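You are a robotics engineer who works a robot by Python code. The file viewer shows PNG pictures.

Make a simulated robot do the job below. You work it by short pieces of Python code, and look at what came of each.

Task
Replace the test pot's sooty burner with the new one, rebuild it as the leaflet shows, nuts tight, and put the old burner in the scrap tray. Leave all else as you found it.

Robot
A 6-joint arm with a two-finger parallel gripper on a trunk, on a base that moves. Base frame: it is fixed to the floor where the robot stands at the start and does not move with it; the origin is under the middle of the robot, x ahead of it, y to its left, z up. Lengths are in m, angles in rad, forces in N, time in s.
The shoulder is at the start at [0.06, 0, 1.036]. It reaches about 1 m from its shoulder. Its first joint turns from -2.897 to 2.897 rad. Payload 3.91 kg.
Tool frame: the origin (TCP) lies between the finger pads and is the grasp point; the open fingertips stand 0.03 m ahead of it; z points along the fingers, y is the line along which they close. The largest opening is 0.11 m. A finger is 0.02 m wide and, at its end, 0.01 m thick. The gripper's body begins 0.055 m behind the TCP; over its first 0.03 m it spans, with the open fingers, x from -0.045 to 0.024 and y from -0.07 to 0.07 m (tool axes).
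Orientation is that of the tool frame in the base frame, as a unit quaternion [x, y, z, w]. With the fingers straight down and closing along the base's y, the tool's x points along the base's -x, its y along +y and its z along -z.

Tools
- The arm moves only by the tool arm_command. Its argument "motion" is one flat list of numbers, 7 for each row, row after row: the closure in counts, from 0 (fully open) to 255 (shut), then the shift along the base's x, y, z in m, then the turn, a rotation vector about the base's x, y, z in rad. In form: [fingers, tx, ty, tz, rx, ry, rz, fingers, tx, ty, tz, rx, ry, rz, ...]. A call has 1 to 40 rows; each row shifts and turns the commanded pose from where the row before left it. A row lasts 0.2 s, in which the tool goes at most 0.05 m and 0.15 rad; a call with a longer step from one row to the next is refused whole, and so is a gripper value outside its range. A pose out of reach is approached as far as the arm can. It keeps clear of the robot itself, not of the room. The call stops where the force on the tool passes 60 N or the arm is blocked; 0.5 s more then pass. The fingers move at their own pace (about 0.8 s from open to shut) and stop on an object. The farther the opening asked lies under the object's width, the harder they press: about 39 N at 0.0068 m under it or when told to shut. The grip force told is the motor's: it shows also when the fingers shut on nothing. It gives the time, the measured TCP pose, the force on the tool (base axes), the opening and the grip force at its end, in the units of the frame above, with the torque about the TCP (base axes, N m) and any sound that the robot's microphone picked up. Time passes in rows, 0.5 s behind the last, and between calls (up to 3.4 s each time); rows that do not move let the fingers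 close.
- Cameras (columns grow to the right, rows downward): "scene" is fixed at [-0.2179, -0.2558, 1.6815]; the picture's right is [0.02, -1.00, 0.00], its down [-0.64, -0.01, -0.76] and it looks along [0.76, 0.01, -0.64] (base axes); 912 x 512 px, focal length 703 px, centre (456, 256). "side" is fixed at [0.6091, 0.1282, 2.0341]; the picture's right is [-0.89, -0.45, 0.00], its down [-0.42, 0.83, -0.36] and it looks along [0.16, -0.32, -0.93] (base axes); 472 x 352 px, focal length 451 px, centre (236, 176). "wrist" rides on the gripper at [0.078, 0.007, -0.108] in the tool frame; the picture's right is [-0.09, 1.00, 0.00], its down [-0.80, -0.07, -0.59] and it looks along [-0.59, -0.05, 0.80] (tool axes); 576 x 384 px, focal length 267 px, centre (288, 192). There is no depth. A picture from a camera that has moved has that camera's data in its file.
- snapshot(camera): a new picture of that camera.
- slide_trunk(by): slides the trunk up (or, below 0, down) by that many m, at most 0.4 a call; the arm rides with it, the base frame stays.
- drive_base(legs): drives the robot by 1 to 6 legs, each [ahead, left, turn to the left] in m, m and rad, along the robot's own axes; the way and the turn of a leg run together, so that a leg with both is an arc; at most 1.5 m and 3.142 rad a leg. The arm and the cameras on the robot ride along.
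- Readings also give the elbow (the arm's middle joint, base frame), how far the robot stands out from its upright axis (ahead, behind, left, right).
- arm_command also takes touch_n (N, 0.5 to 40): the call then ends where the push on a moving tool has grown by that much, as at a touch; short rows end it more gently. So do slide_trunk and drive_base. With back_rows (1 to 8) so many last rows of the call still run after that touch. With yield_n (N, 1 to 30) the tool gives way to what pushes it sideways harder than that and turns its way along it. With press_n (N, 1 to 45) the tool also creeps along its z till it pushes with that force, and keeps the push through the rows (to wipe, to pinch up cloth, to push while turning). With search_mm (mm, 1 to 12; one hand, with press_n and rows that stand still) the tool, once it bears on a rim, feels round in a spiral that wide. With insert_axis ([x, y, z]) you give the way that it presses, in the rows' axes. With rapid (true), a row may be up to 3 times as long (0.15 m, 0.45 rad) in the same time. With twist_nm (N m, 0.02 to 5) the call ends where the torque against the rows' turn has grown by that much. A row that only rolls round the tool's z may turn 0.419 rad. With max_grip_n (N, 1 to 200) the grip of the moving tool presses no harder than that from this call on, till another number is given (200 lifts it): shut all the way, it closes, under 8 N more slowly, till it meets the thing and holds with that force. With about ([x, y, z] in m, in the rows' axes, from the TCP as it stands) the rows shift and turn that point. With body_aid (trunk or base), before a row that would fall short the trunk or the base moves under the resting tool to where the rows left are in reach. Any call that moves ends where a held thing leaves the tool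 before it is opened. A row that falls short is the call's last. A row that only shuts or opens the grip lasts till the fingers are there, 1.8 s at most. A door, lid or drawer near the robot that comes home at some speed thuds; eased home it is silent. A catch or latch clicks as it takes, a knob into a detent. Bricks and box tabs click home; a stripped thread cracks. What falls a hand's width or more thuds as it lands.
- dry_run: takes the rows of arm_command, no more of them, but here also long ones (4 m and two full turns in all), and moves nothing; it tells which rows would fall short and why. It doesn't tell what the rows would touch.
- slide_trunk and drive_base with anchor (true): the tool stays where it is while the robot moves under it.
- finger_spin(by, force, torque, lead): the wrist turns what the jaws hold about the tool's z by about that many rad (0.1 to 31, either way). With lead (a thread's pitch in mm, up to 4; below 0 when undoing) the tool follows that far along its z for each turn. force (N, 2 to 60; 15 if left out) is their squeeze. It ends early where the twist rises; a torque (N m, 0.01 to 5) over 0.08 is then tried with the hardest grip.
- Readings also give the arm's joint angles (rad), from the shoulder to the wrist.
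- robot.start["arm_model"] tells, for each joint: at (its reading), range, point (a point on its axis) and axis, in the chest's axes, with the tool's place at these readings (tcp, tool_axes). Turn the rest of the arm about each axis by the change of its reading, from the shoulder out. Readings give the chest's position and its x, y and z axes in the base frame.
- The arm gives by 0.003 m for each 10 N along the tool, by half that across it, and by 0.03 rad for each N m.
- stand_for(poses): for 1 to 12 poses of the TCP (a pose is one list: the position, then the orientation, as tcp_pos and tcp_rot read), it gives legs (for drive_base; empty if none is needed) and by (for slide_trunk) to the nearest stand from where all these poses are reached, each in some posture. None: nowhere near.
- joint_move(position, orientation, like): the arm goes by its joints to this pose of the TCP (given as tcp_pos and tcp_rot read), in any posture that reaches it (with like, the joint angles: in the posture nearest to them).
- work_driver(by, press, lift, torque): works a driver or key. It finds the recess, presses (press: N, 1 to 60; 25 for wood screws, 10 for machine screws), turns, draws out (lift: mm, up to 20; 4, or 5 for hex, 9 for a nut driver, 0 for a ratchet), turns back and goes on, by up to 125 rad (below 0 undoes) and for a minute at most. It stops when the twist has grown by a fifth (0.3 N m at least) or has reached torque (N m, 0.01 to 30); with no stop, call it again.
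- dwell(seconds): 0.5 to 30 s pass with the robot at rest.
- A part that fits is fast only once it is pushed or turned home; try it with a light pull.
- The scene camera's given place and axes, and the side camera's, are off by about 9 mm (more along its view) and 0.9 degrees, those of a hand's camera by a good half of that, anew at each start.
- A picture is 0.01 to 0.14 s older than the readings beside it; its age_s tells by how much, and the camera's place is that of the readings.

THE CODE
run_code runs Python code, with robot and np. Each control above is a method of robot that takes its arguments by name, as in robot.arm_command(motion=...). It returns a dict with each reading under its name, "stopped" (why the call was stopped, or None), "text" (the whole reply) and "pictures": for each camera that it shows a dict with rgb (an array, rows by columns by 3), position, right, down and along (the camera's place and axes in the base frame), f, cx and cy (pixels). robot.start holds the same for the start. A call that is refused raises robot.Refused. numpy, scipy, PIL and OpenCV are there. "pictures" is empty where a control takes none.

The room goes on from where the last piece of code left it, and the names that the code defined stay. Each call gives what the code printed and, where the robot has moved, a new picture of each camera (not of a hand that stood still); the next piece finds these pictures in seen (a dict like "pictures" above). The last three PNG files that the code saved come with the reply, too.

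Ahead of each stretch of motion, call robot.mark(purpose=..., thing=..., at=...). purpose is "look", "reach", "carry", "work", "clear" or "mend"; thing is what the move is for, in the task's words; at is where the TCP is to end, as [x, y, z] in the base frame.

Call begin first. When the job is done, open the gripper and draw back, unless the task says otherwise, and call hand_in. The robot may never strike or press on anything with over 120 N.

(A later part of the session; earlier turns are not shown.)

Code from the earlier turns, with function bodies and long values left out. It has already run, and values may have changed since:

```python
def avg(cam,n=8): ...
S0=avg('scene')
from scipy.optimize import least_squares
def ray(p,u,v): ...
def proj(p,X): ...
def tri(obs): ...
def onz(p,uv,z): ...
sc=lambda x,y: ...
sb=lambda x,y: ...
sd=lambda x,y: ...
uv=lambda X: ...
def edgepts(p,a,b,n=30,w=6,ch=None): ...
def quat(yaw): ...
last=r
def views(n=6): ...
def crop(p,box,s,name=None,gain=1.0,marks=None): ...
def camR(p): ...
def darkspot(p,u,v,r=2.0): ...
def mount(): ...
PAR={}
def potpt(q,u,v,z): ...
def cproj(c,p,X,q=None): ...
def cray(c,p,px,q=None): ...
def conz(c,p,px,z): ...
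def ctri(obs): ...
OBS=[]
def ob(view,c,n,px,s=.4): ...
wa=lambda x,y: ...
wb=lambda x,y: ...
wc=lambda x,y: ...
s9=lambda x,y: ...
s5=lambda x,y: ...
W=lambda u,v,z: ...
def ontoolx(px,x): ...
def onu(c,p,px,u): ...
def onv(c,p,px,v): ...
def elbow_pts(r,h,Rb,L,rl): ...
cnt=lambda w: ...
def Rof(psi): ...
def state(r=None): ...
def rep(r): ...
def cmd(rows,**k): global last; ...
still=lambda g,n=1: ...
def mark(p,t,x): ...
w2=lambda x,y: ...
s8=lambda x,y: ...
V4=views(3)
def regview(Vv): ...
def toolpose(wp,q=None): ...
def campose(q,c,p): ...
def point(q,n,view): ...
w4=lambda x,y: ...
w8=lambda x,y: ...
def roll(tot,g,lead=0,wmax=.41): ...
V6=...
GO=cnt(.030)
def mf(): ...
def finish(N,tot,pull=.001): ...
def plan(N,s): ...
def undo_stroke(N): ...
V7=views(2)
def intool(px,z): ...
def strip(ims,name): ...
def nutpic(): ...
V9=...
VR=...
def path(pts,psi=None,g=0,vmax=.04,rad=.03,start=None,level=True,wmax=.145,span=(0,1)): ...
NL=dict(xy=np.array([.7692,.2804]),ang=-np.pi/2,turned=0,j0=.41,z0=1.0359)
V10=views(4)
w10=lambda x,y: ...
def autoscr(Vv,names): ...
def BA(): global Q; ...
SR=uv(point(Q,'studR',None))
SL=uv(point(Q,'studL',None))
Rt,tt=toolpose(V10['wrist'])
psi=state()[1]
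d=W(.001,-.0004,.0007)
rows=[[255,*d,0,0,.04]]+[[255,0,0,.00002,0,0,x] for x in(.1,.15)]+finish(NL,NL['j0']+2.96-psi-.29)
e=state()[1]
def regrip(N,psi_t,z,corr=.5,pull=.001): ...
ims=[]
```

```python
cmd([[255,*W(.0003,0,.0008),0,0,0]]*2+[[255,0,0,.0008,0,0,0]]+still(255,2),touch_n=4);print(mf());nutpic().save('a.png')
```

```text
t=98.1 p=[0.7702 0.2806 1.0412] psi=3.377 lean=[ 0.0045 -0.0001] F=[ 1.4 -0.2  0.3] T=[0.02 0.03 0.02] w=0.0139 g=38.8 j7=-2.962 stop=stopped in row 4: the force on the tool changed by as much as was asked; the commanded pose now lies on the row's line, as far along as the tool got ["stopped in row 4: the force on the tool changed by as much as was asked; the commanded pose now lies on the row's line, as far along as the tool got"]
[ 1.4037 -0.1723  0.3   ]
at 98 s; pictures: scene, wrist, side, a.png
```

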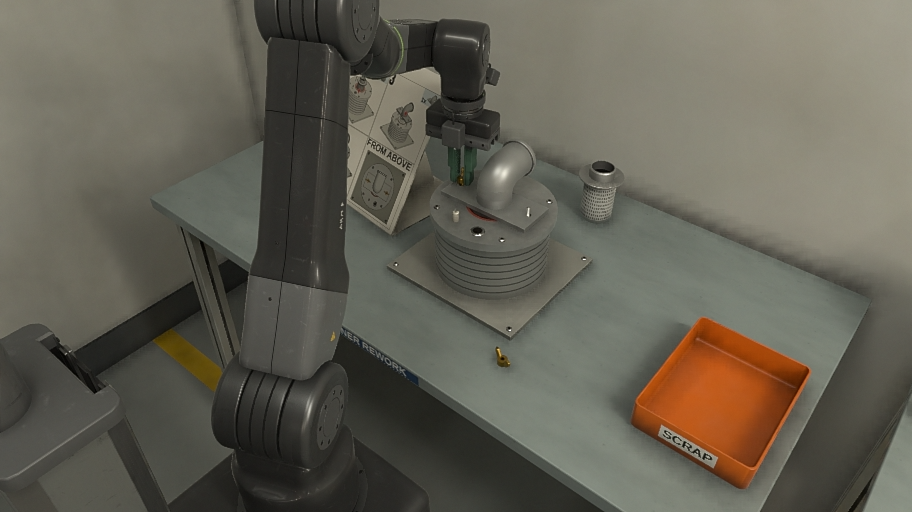

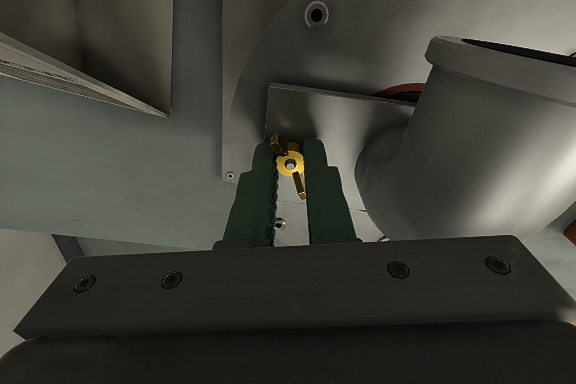

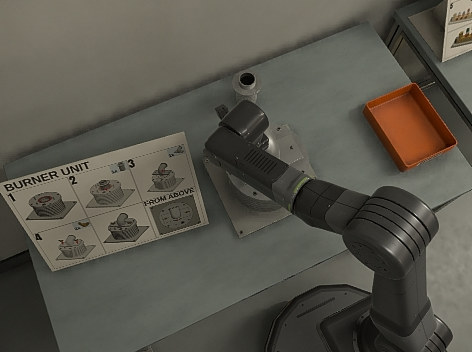

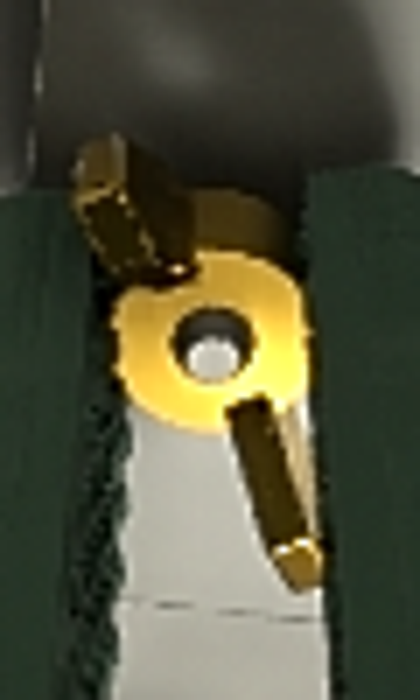

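```python
def undo_stroke(N,pull=.001):
    st,en,d=plan(N,1)
    cmd(regrip(N,st,N['z0']+.001*N['turned']/2/np.pi,pull=pull))
    if last['stopped'] or np.linalg.norm(last['ft_force'])>4: return 'trouble'
    psi=state()[1];d+=st-psi
    cmd(still(255)+finish(N,en-psi),twist_nm=.8)
    e=state()[1];N['turned']+=e-psi;N['ang']=e+d
    print('  turns',N['turned']/2/np.pi,'delta',d,'meanF',mf())
    return 'trouble' if last['stopped'] else ('on' if mf()[2]<-1.3 else 'free?')
s=undo_stroke(NL,pull=-.0005);print(s);ims=[nutpic()]
PL=np.array([.59,.145])
if s=='free?':
    NL['off']=state()[:2];NL['offview']=views(3)
    mark('carry','left wing nut: to the bench',[*PL,.8925])
    cmd([[255,0,0,.002,0,0,0]]+[[255,0,0,.0045,0,0,0]]*3,touch_n=4);ims.append(nutpic());V11=views(3)
strip(ims,'a.png')
```

```text
t=102.7 p=[0.769  0.2817 1.0402] psi=-2.554 lean=[ 0.0035 -0.0049] F=[ 0.2 -0.2  0.5] T=[-0.01 -0.01 -0.01] w=0.0296 g=0.0 j7=2.972 stop=None []
t=107.1 p=[0.7688 0.2808 1.0427] psi=3.374 lean=[ 0.0053 -0.0019] F=[-1.1  0.6 -0.6] T=[ 0.    0.06 -0.02] w=0.0149 g=39.8 j7=-2.957 stop=None ['mean force: [-0.29, 0.64, -0.16]']
  turns 4.288517451758396 delta 0.010059252706271504 meanF [-0.6225  0.3258 -0.16  ]
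free?
t=108.3 p=[0.7693 0.2803 1.0596] psi=3.372 lean=[ 0.0071 -0.001 ] F=[-0.7  0.6 -0.1] T=[ 0.01  0.01 -0.01] w=0.0149 g=39.1 j7=-2.957 stop=None []
at 108 s; pictures: scene, wrist, side, a.png
```

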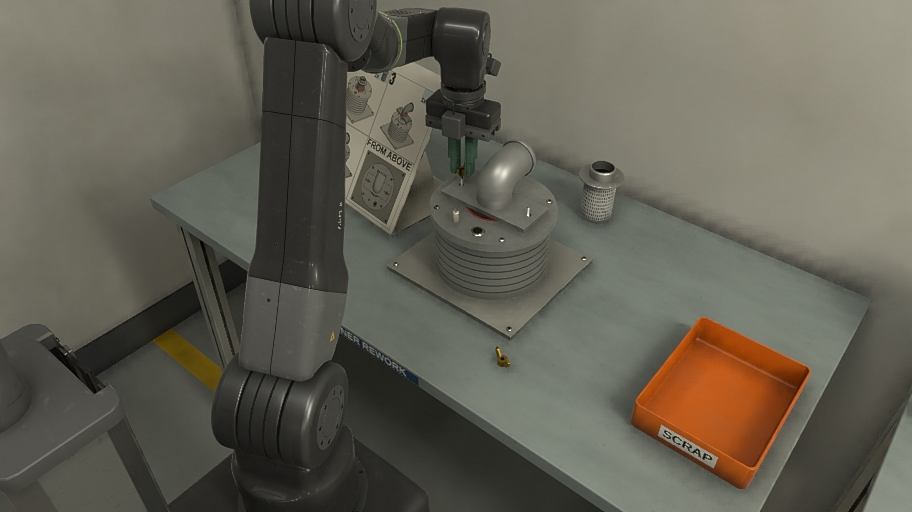

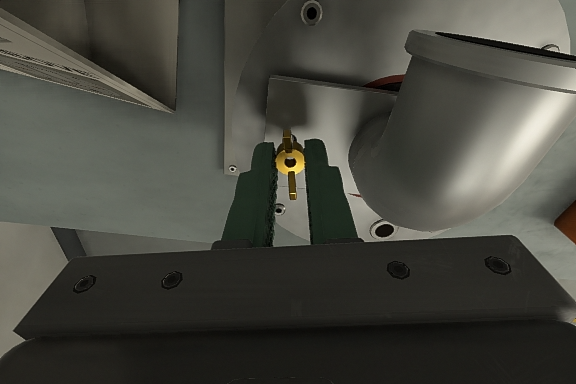

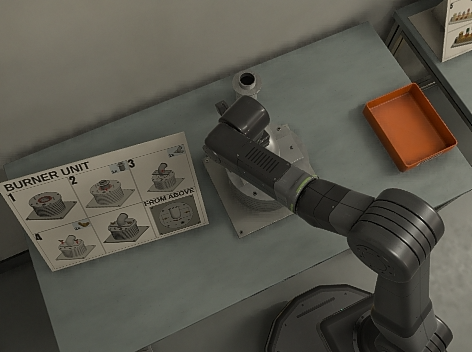

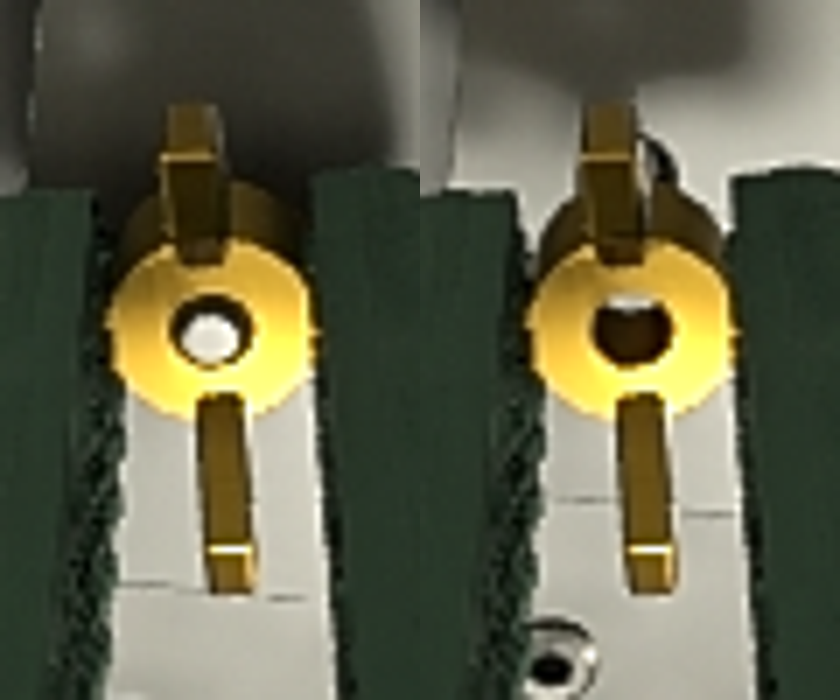

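```python
PL=np.array([.582,.16]);mark('carry','left wing nut: to the bench',[*PL,.8935])
def go(rows,**k):
    t=robot.dry_run(motion=[float(x) for r_ in rows for x in r_])['text']
    if not t.startswith('every'): raise Exception(t)
    return cmd(rows,**k)
go(path([[.73,.275,1.075],[PL[0]+.005,PL[1]+.01,1.06],[*PL,.903]],np.pi/2,255,rad=.06,span=(0,.8)))
cmd([[255,0,0,-.004,0,0,0]]+[[255,0,0,-.0012,0,0,0]]*10,touch_n=1.5)
NL['put']=state()[:2];im1=nutpic()
if last['stopped'] and state()[0][2]<.896:
    mark('clear','left wing nut',state()[0]);cmd(still(GO));NL['put2']=state()[:2];VL=views(3)
strip([im1,nutpic()],'a.png')
pz=Q['pz'];cu,cv_=Q['cu'],Q['cv'];regview(V11)
E=elbow_pts(.029,.012,.035,.035,.032)
crop(S0,(420,130,570,260),7,'b.png',1.4,cproj('scene',S0,E));crop(V11['wrist'],(250,0,576,250),4,'c.png',1.2,cproj('wrist',V11['wrist'],E))
```

```text
t=112.5 p=[0.5809 0.1599 0.9035] psi=1.574 lean=[-0.0018  0.0009] F=[ 0.4 -1.  -0.3] T=[0.04 0.01 0.03] w=0.0149 g=38.6 j7=-1.272 stop=None []
t=114.6 p=[0.5805 0.1598 0.8935] psi=1.574 lean=[-0.0027 -0.0009] F=[-1.   0.8  1.3] T=[0.   0.01 0.01] w=0.0149 g=39.3 j7=-1.272 stop=stopped in row 8: the force on the tool changed by as much as was asked; the commanded pose now lies on the row's line, as far along as the tool got ["stopped in row 8: the force on the tool changed by as much as was asked; the commanded pose now lies on the row's line, as far along as the tool got"]
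t=115.3 p=[0.5832 0.16   0.8931] psi=1.574 lean=[-0.0045 -0.0001] F=[-0.6 -0.6  0.3] T=[0.02 0.02 0.03] w=0.0298 g=0.1 j7=-1.271 stop=None ['mean force: [-0.08, 0.33, 0.68]']
at 115 s; pictures: scene, wrist, side, a.png, b.png, c.png
```

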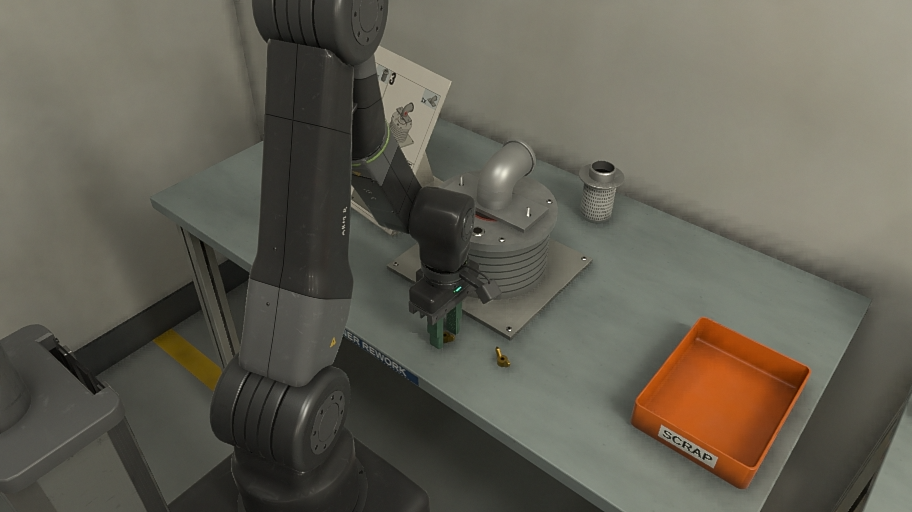

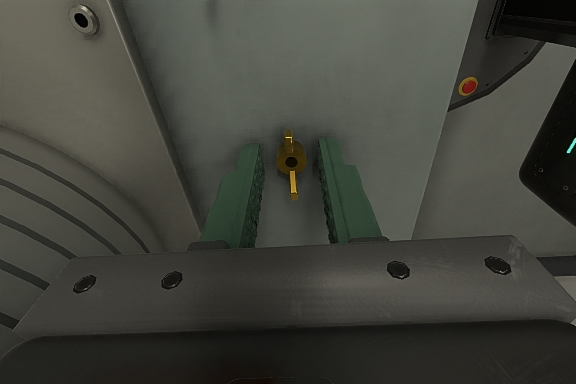

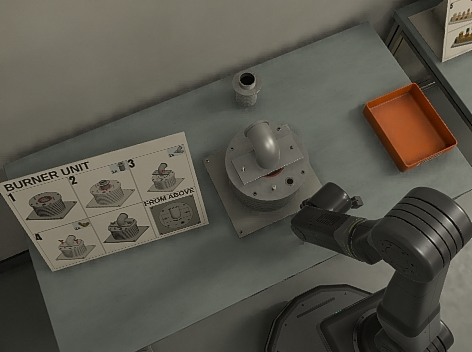

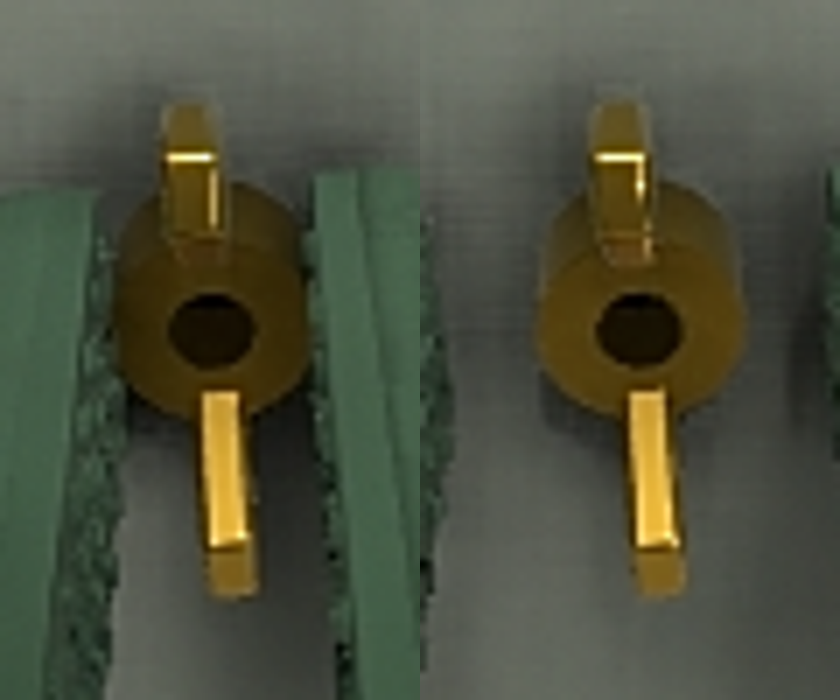

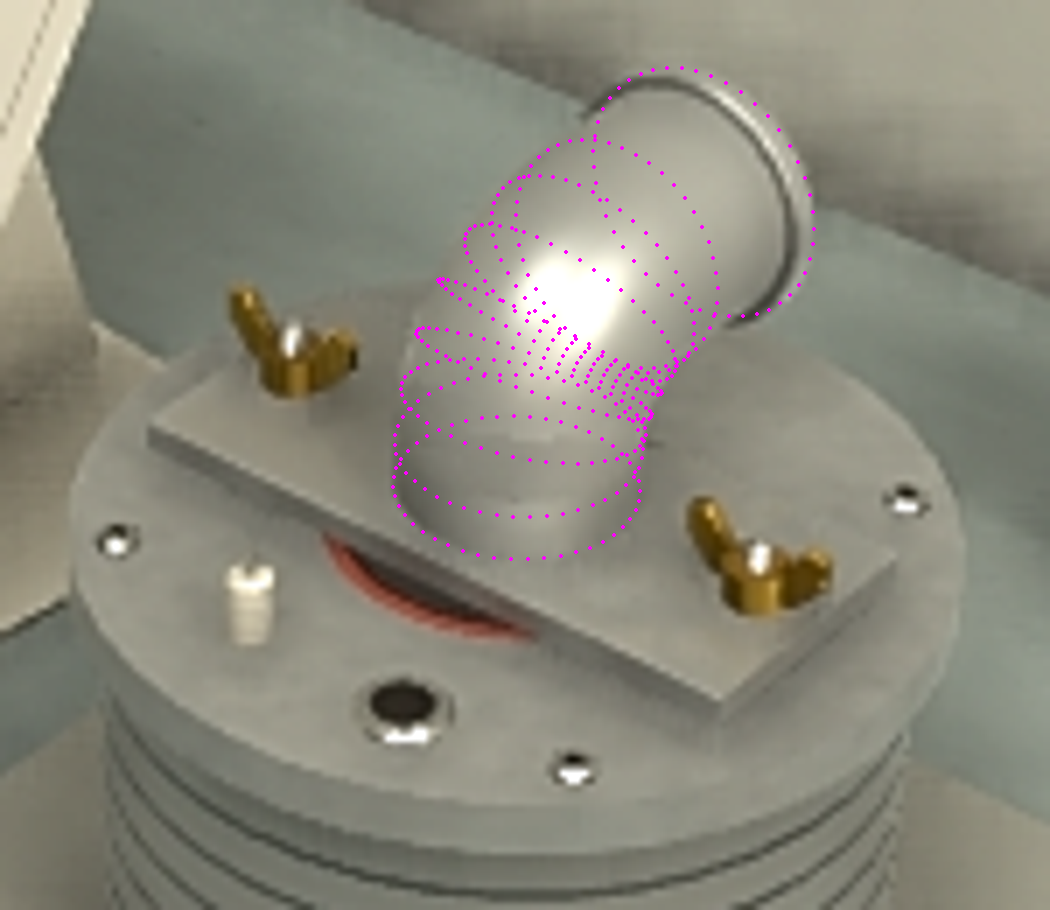

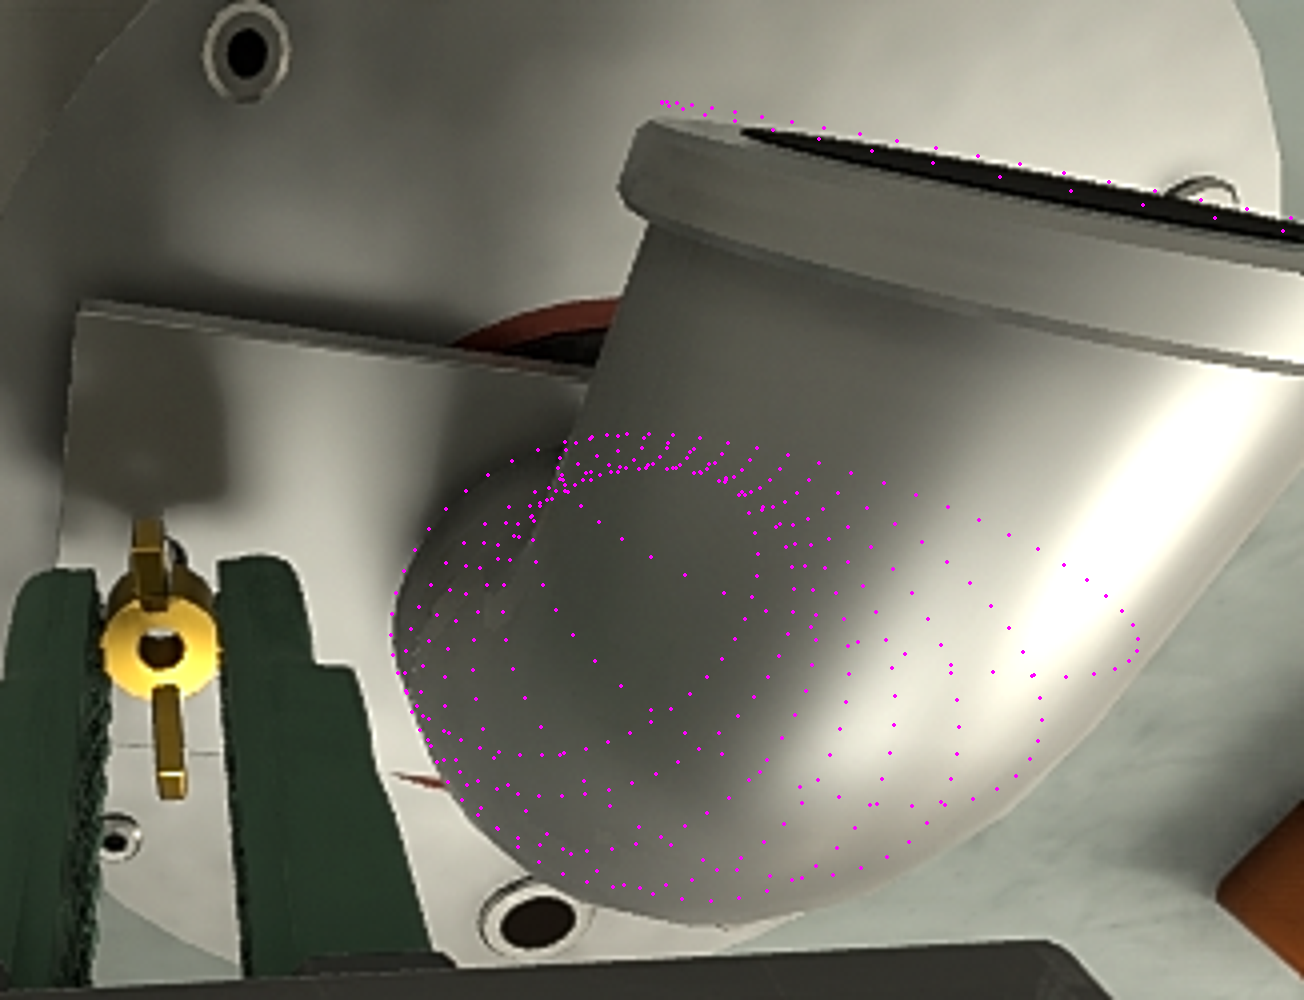

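```python
EG=np.array([cu+.005,cv_,pz+.035]);GE=cnt(.082)
mark('reach','elbow',EG);p=state()[0]
go(path([[p[0],p[1],1.04],[.66,cv_,1.10],[EG[0],cv_,1.09],EG],0,lambda f:GO if f<.12 else GE,rad=.05,span=(.06,.62)))
V12=views(3)
crop(V12['wrist'],(130,40,450,260),4,'a.png',1.2,cproj('wrist',V12['wrist'],E[:96]))
```

```text
t=120.0 p=[0.7716 0.2118 1.0397] psi=-0.001 lean=[-0.0005 -0.0108] F=[-0.2  0.4 -0.8] T=[-0.02 -0.02  0.  ] w=0.082 g=0.1 j7=0.3 stop=None []
at 120 s; pictures: scene, wrist, side, a.png
```

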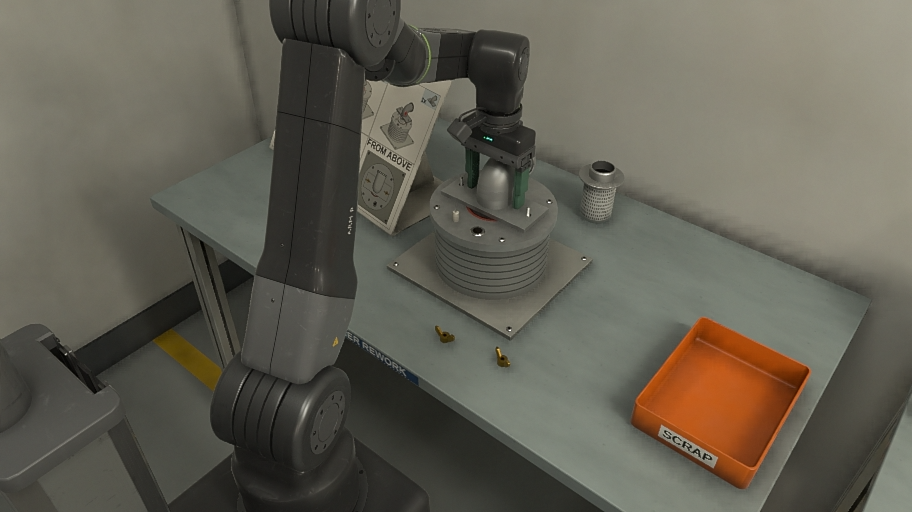

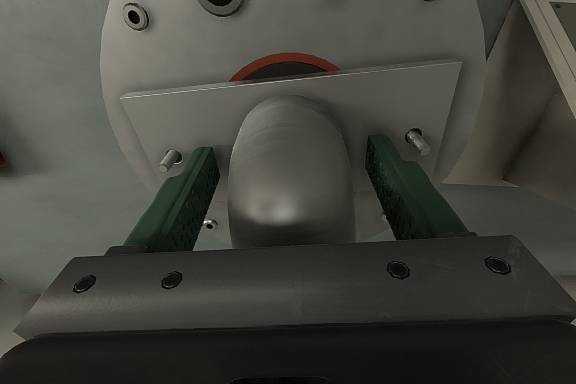

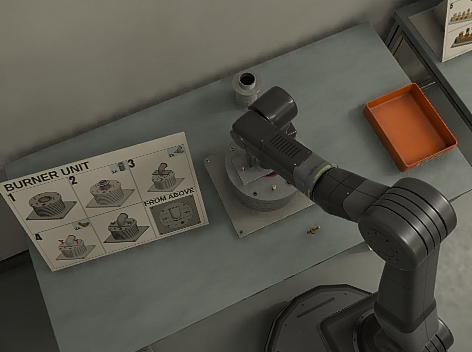

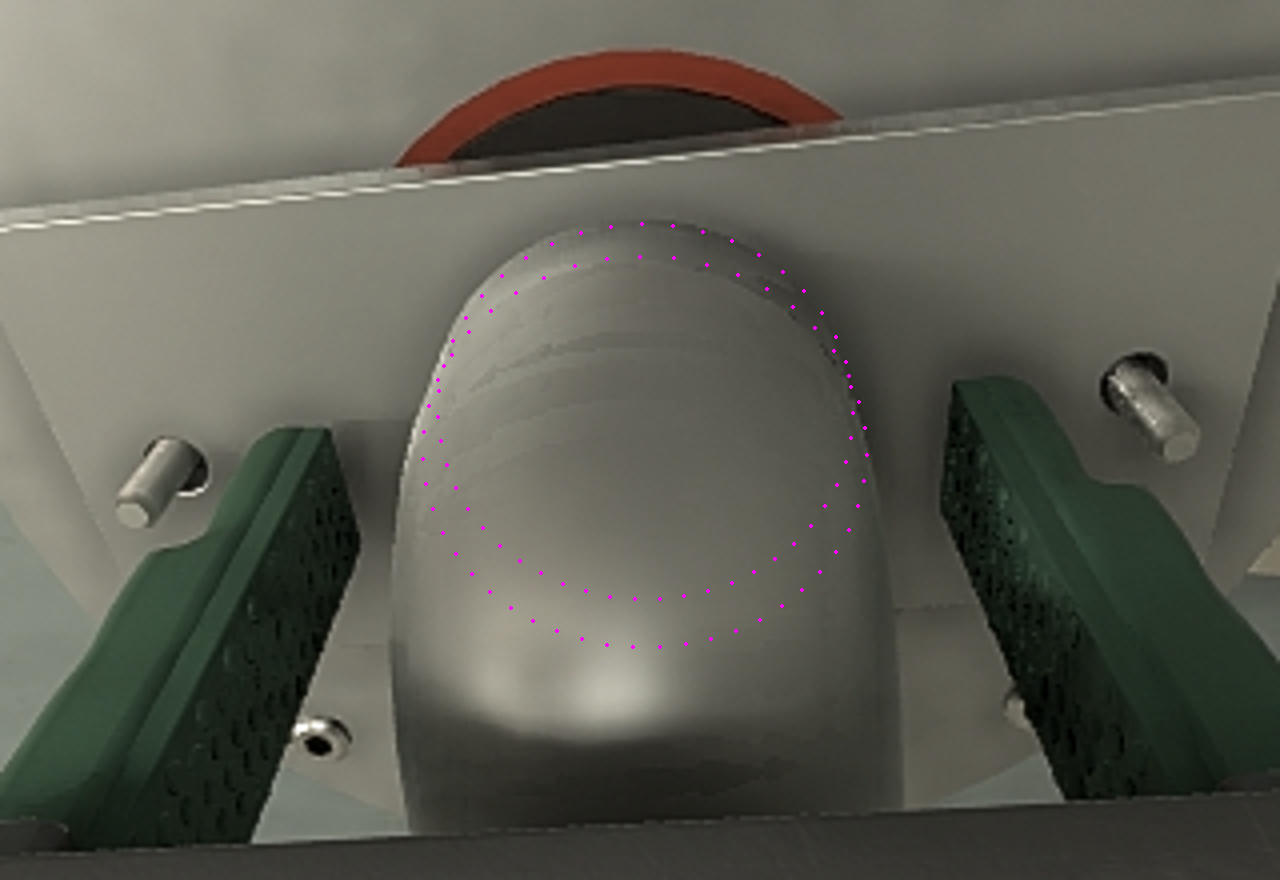

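```python
rows=path([EG],0,cnt(.072))+still(255,3)
cmd(rows);V13=views(3);EL={'grip':state()}
PE=np.array([.775,-.032])
if np.linalg.norm(mf())<12:
    mark('carry','elbow: to the bench',[*PE,.903])
    cmd([[255,0,0,.002,0,0,0]]+[[255,0,0,.005,0,0,0]]*7+still(255,2),touch_n=14)
V14=views(3)
crop(V13['wrist'],(100,20,480,260),3.5,'a.png',1.2);crop(V14['wrist'],(100,20,480,260),3.5,'b.png',1.2);crop(V14['scene'],(420,130,570,260),7,'c.png',1.4)
```

```text
t=121.3 p=[0.7759 0.2121 1.0392] psi=-0.003 lean=[0. 0.] F=[ 1.2 -1.2  2.1] T=[0.05 0.   0.03] w=0.058 g=38.9 j7=0.293 stop=None ['mean force: [-0.2, -0.9, 2.12]']
t=123.6 p=[0.7746 0.2132 1.0761] psi=-0.003 lean=[-0.0019 -0.0006] F=[-0.3  0.3 -4.2] T=[-0.    0.04  0.01] w=0.058 g=38.6 j7=0.293 stop=None ['mean force: [-0.05, 0.16, -3.63]']
at 124 s; pictures: scene, wrist, side, a.png, b.png, c.png
```

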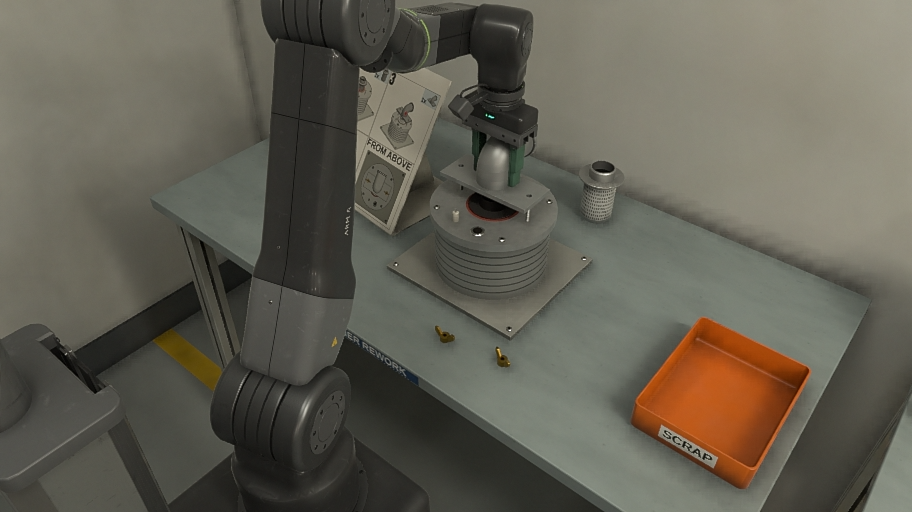

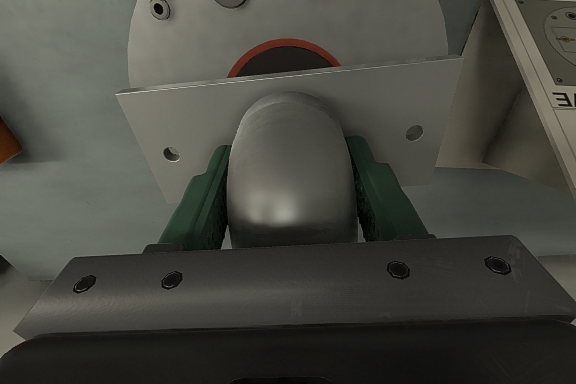

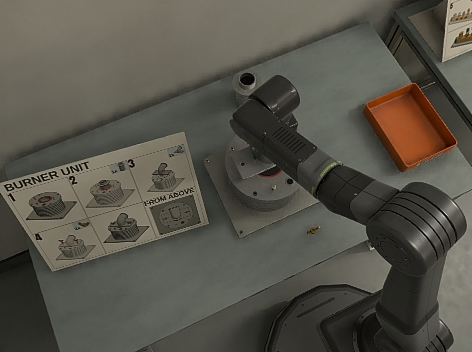

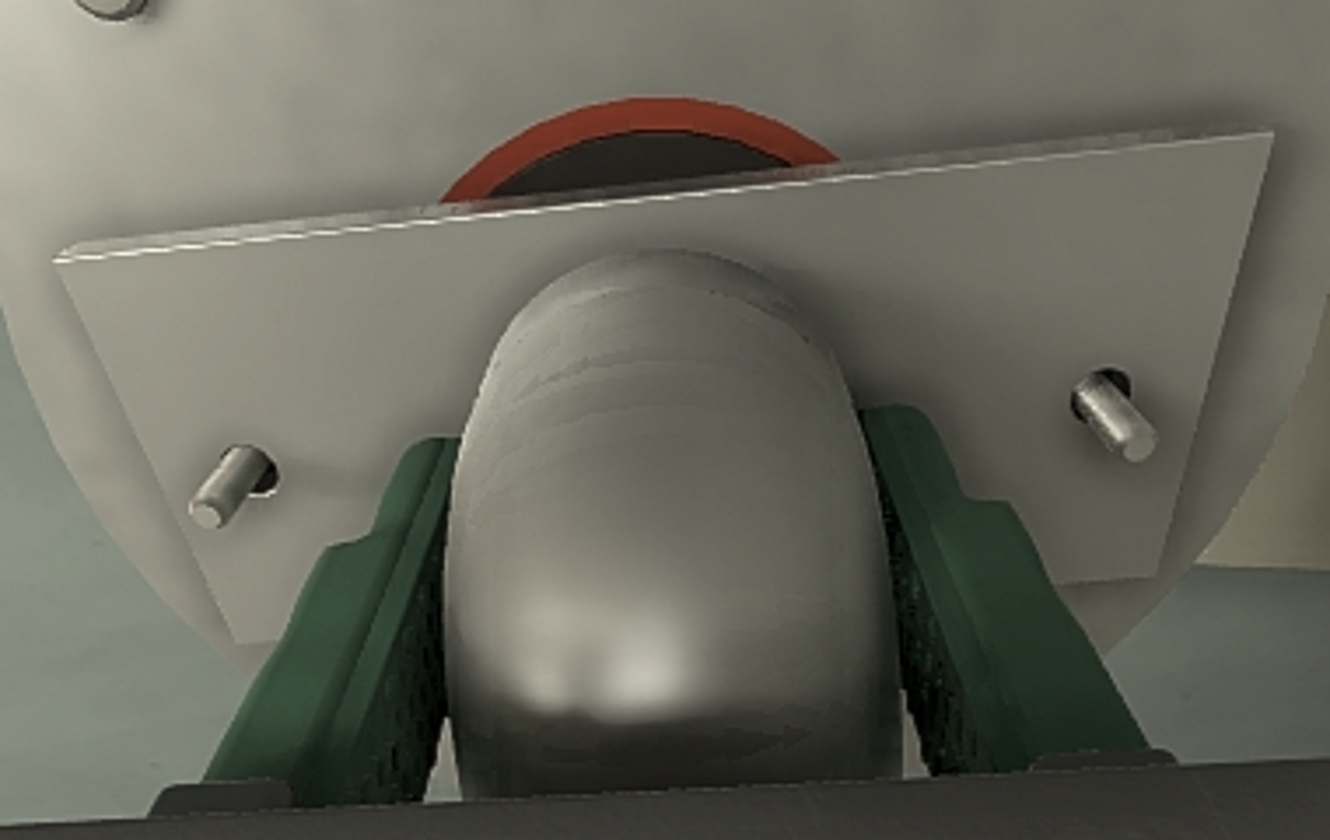

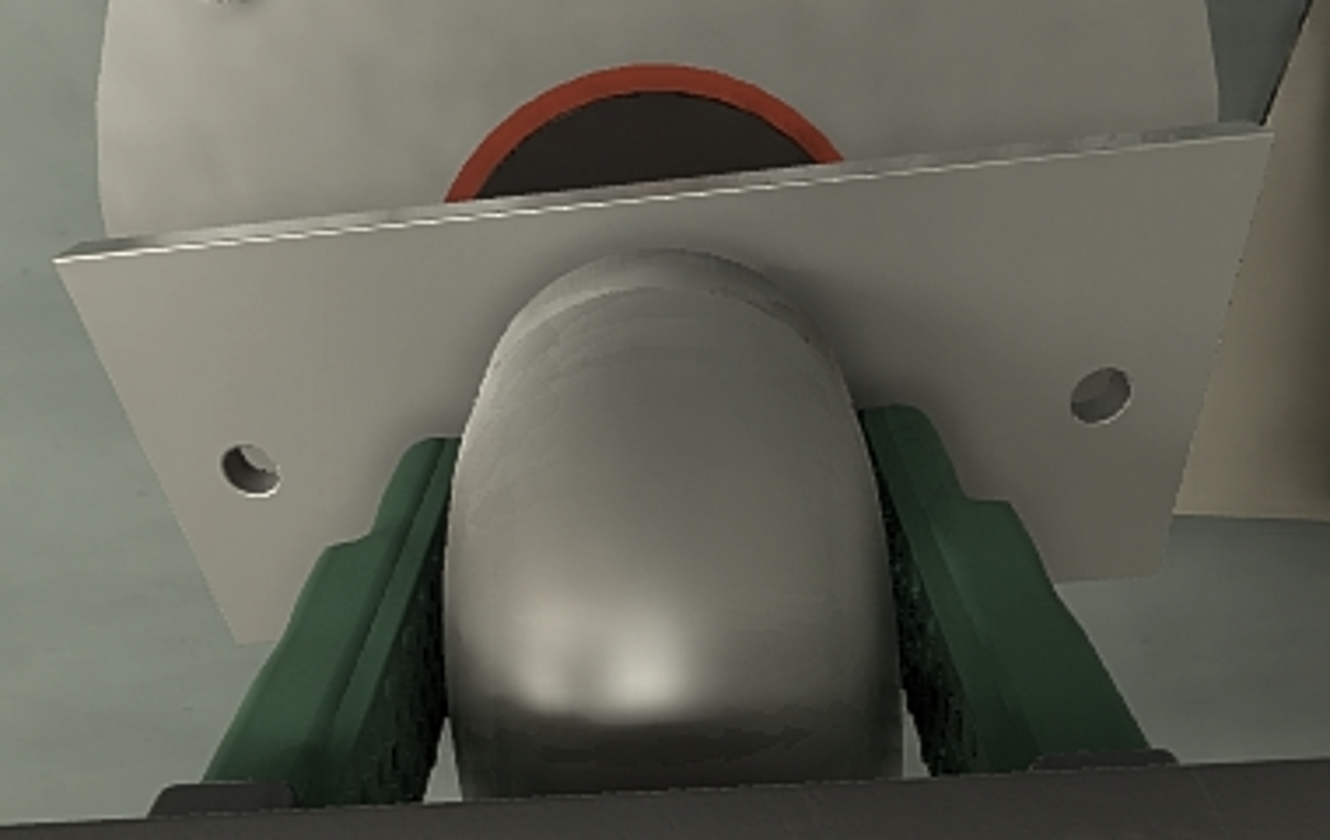

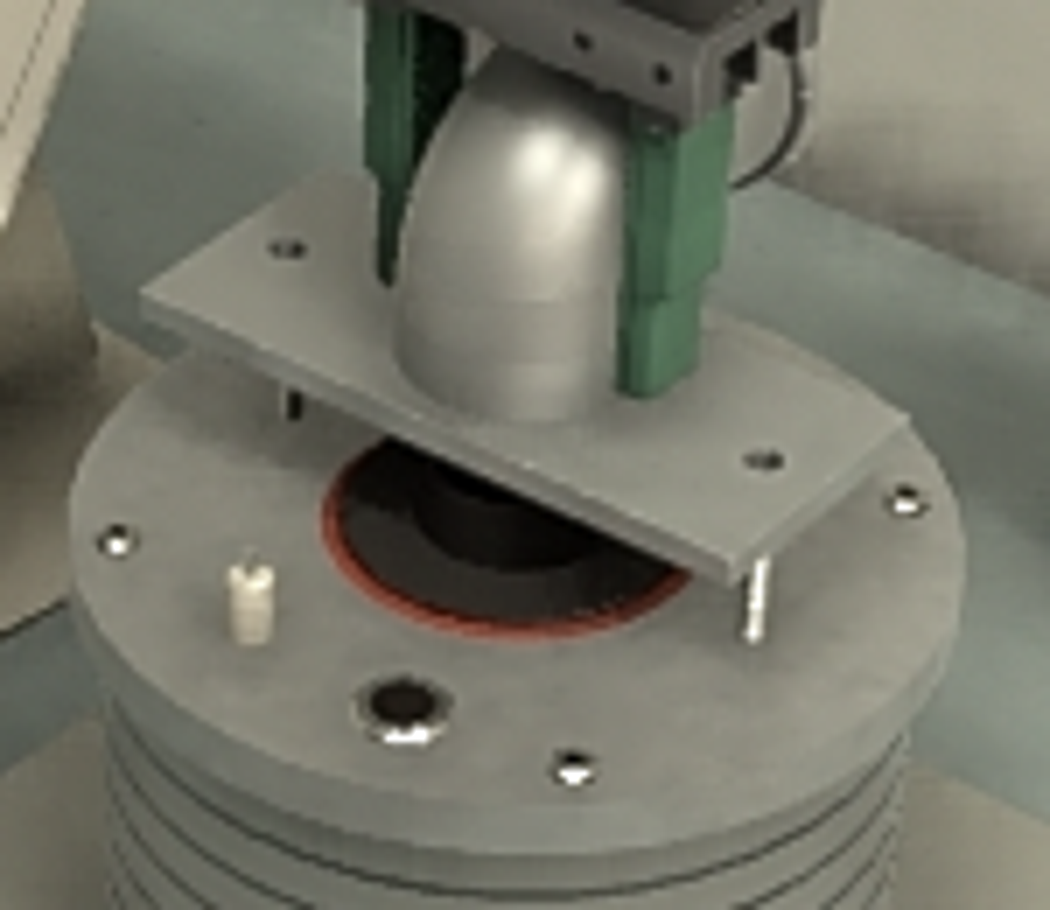

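```python
go(path([[PE[0],.18,1.09],[*PE,1.085],[*PE,.914]],0,255,rad=.05,vmax=.035))
cmd([[255,0,0,-.004,0,0,0]]+[[255,0,0,-.0015,0,0,0]]*12,touch_n=4)
EL['put']=state();V15=views(4)
crop(V15['wrist'],(100,20,480,260),3.5,'a.png',1.2);crop(V15['scene'],(420,140,640,340),6,'b.png',1.4);crop(V15['side'],(200,60,380,230),6,'c.png',1.4)
```

```text
t=127.3 p=[ 0.7756 -0.0312  0.9139] psi=-0.003 lean=[0.0018 0.007 ] F=[-0.2  0.5 -3.7] T=[0.02 0.05 0.02] w=0.058 g=38.9 j7=-0.182 stop=None []
t=129.7 p=[ 0.7752 -0.0309  0.9025] psi=-0.005 lean=[0. 0.] F=[-0.5  0.2 -2.9] T=[-0.03  0.02  0.03] w=0.058 g=38.8 j7=-0.173 stop=stopped in row 9: the force on the tool changed by as much as was asked; the commanded pose now lies on the row's line, as far along as the tool got ["stopped in row 9: the force on the tool changed by as much as was asked; the commanded pose now lies on the row's line, as far along as the tool got"]
at 130 s; pictures: scene, wrist, side, a.png, b.png, c.png
```

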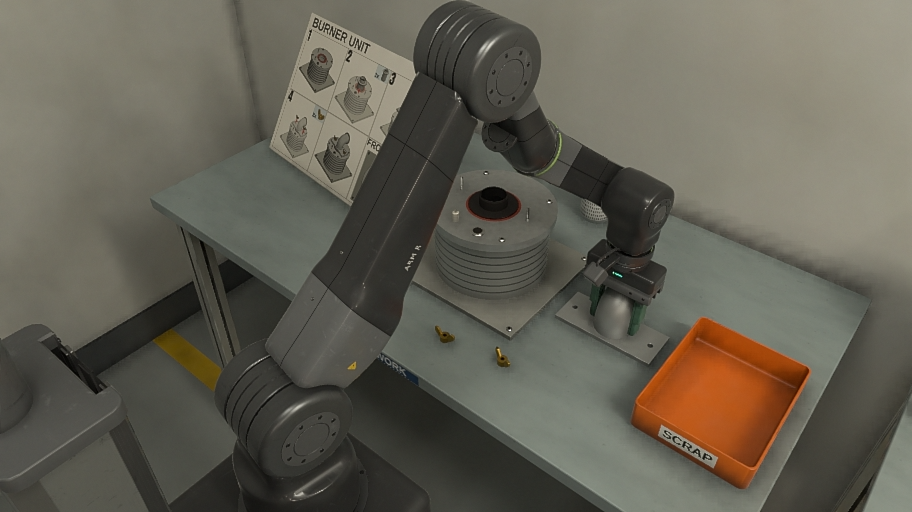

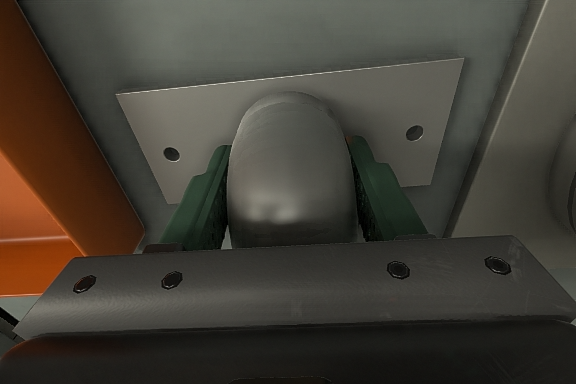

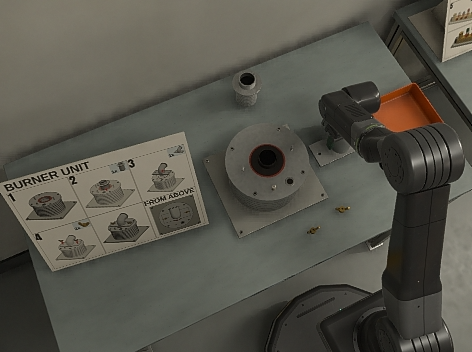

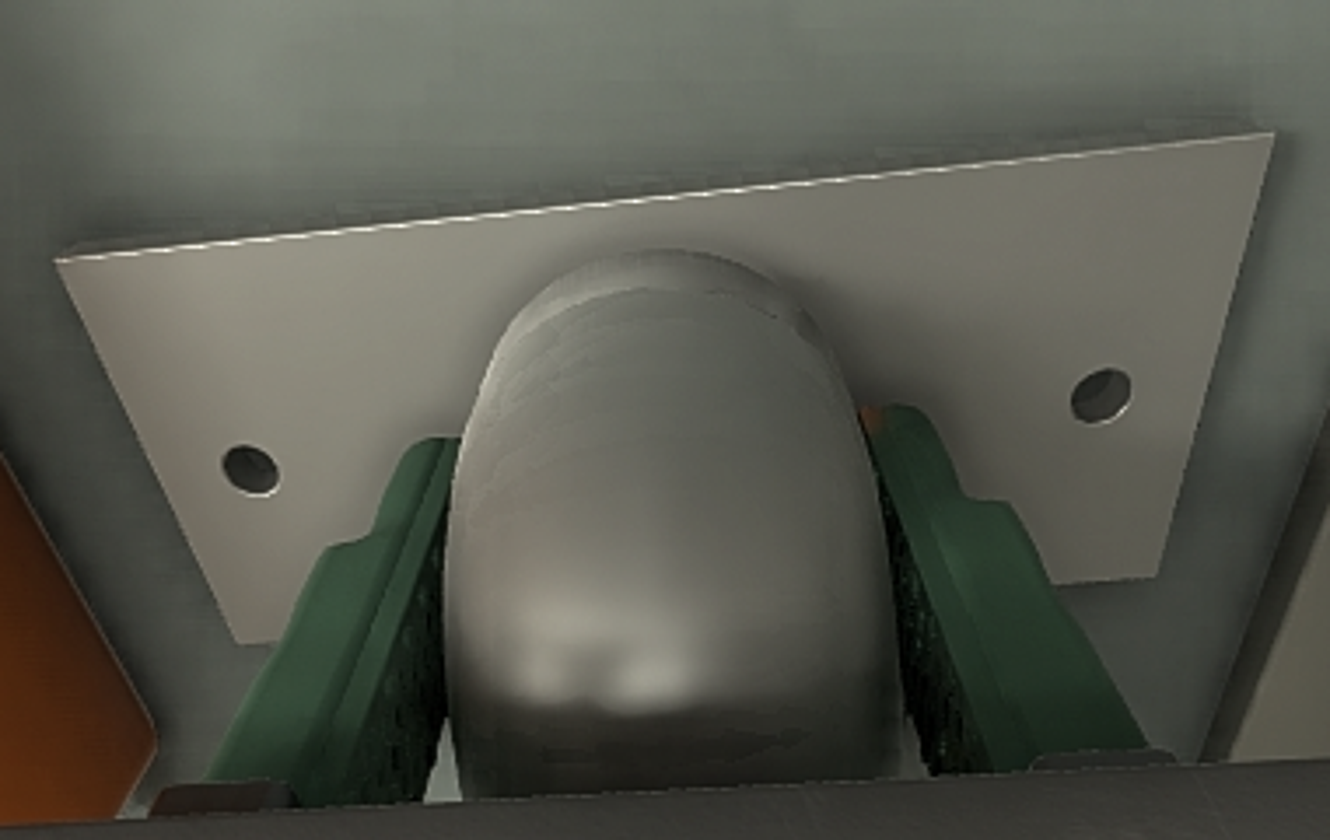

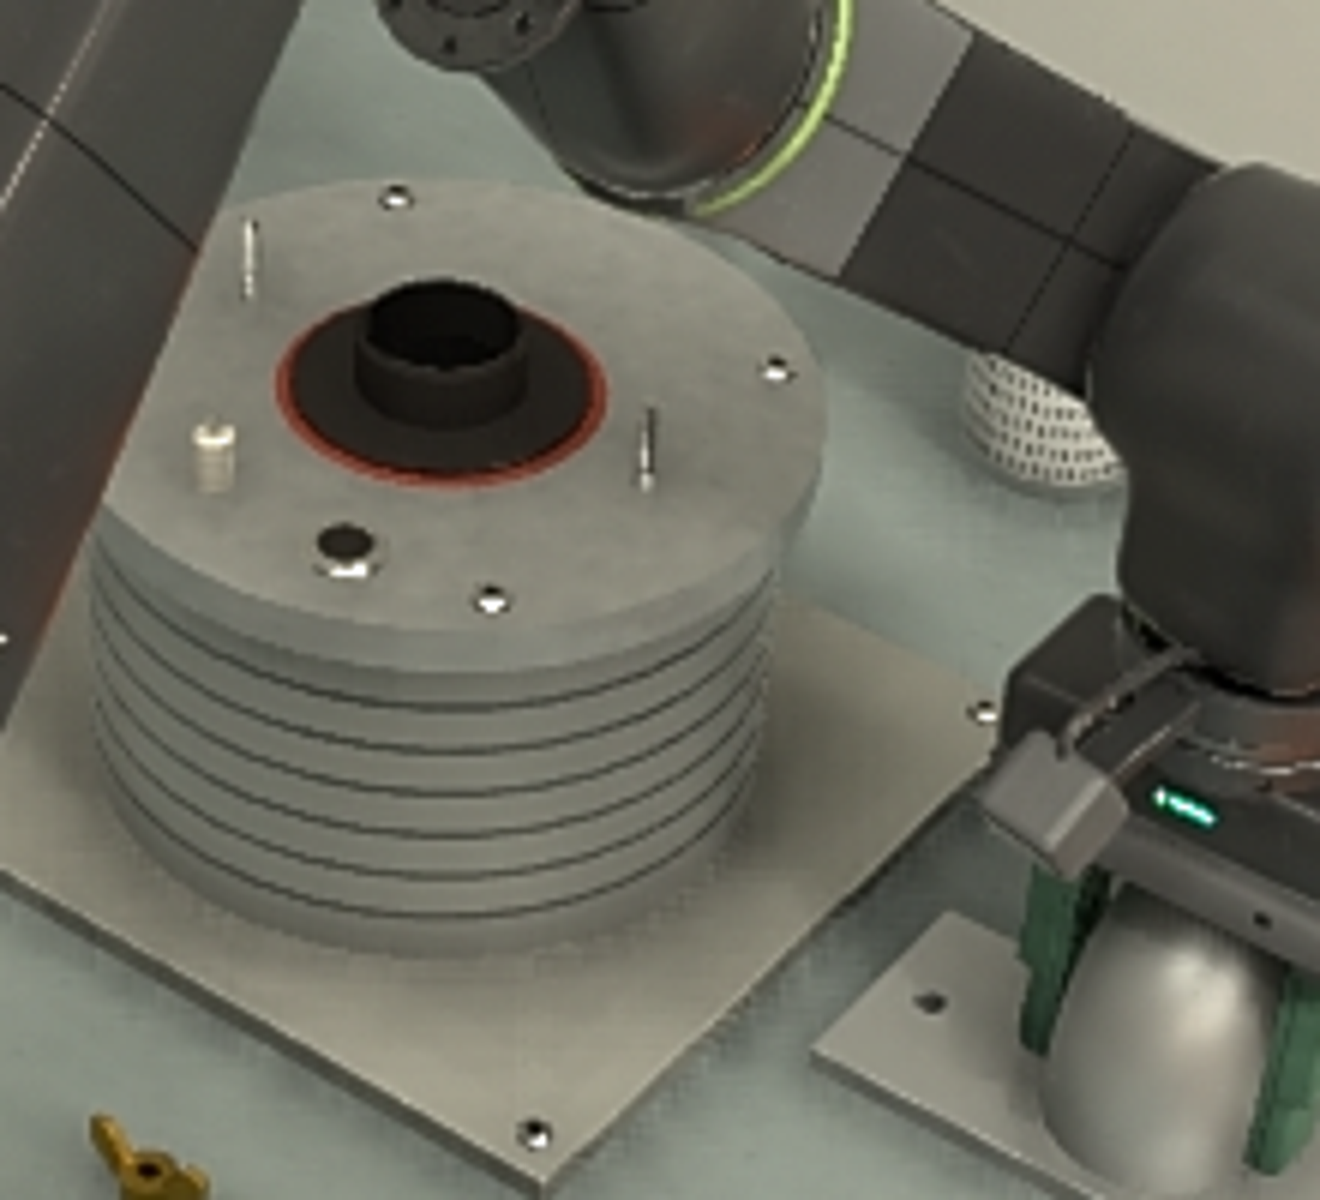

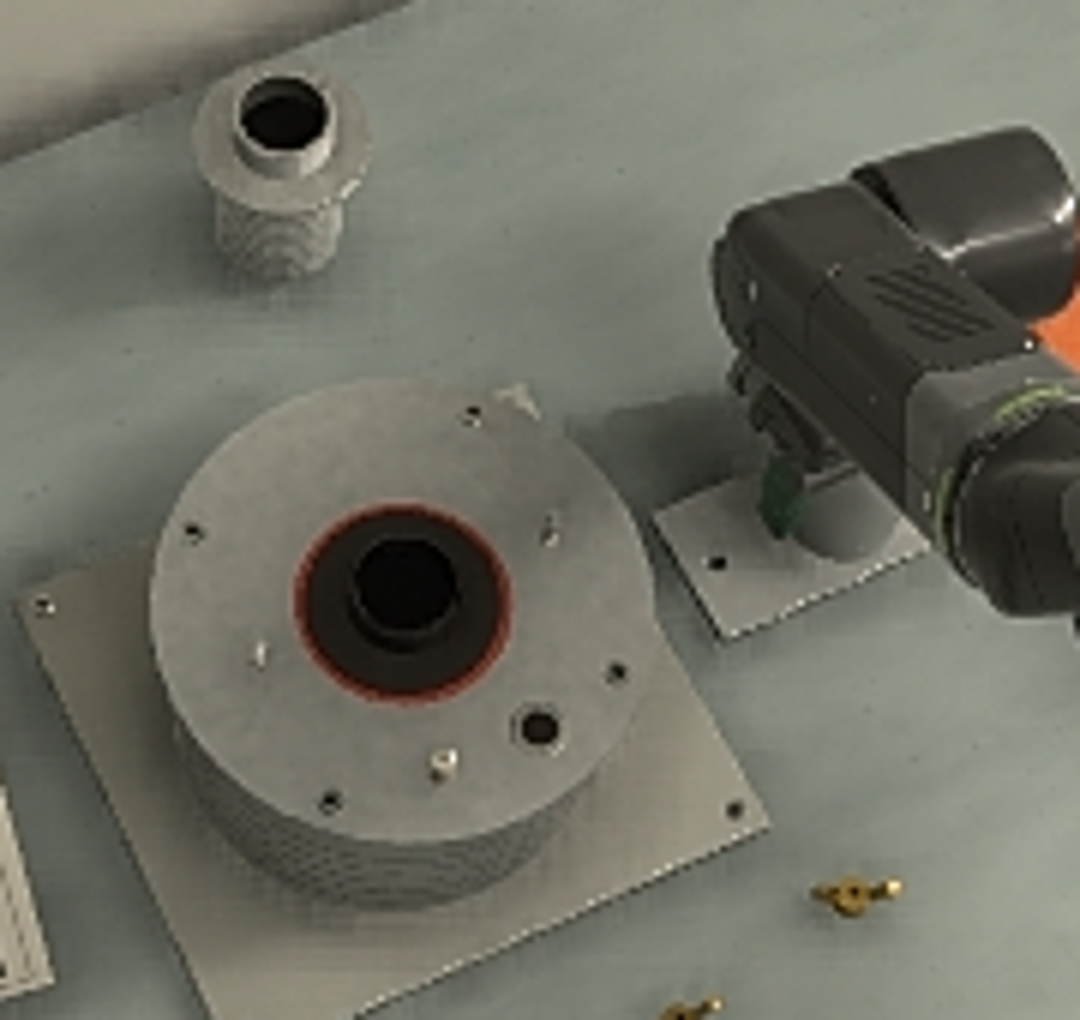

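```python
def ring(c,r,z,n=40): return np.array([W(c[0]+r*np.cos(t),c[1]+r*np.sin(t),z) for t in np.linspace(0,2*np.pi,n)])
def burner(c,zf,L=.09): return np.vstack([ring(c,.0235,zf+.018),ring(c,.0235,zf),ring(c,.042,zf),ring(c,.03,zf-L)])
NB=np.array([1.0209,.1463])
strip([crop(V15['scene'],(460,150,530,240),9,None,1.8,cproj('scene',S0,burner((cu,cv_),.999)[:120])),crop(S0,(570,150,635,240),9,None,1.3,cproj('scene',S0,burner(NB,.952)))],'a.png')
mark('clear','elbow',[*PE,1.0])
cmd([[255,0,0,-.0007,0,0,0]]+still(GE));EL['put2']=state();V16=views(3)
BG=np.array([cu,cv_,1.0325]);GB=cnt(.070)
mark('reach','sooty burner',BG);p=state()[0]
go(path([[p[0],p[1],1.085],[cu,cv_,1.09],BG],0,lambda f:GE if f<.35 else GB,rad=.05))
V17=views(3);crop(V17['wrist'],(130,40,450,260),4,'b.png',1.8,cproj('wrist',V17['wrist'],burner((cu,cv_),.999)[:120]))
```

```text
t=130.5 p=[ 0.7749 -0.0304  0.9008] psi=-0.005 lean=[0.0044 0.0057] F=[-0.4 -0.9 -0.3] T=[-0.03  0.02 -0.01] w=0.0817 g=0.0 j7=-0.18 stop=None []
t=133.8 p=[0.7688 0.2105 1.0322] psi=0.003 lean=[0.0019 0.0007] F=[0.9 0.1 0.4] T=[ 0.01  0.01 -0.02] w=0.0697 g=0.0 j7=0.286 stop=None []
at 134 s; pictures: scene, wrist, side, a.png, b.png
```

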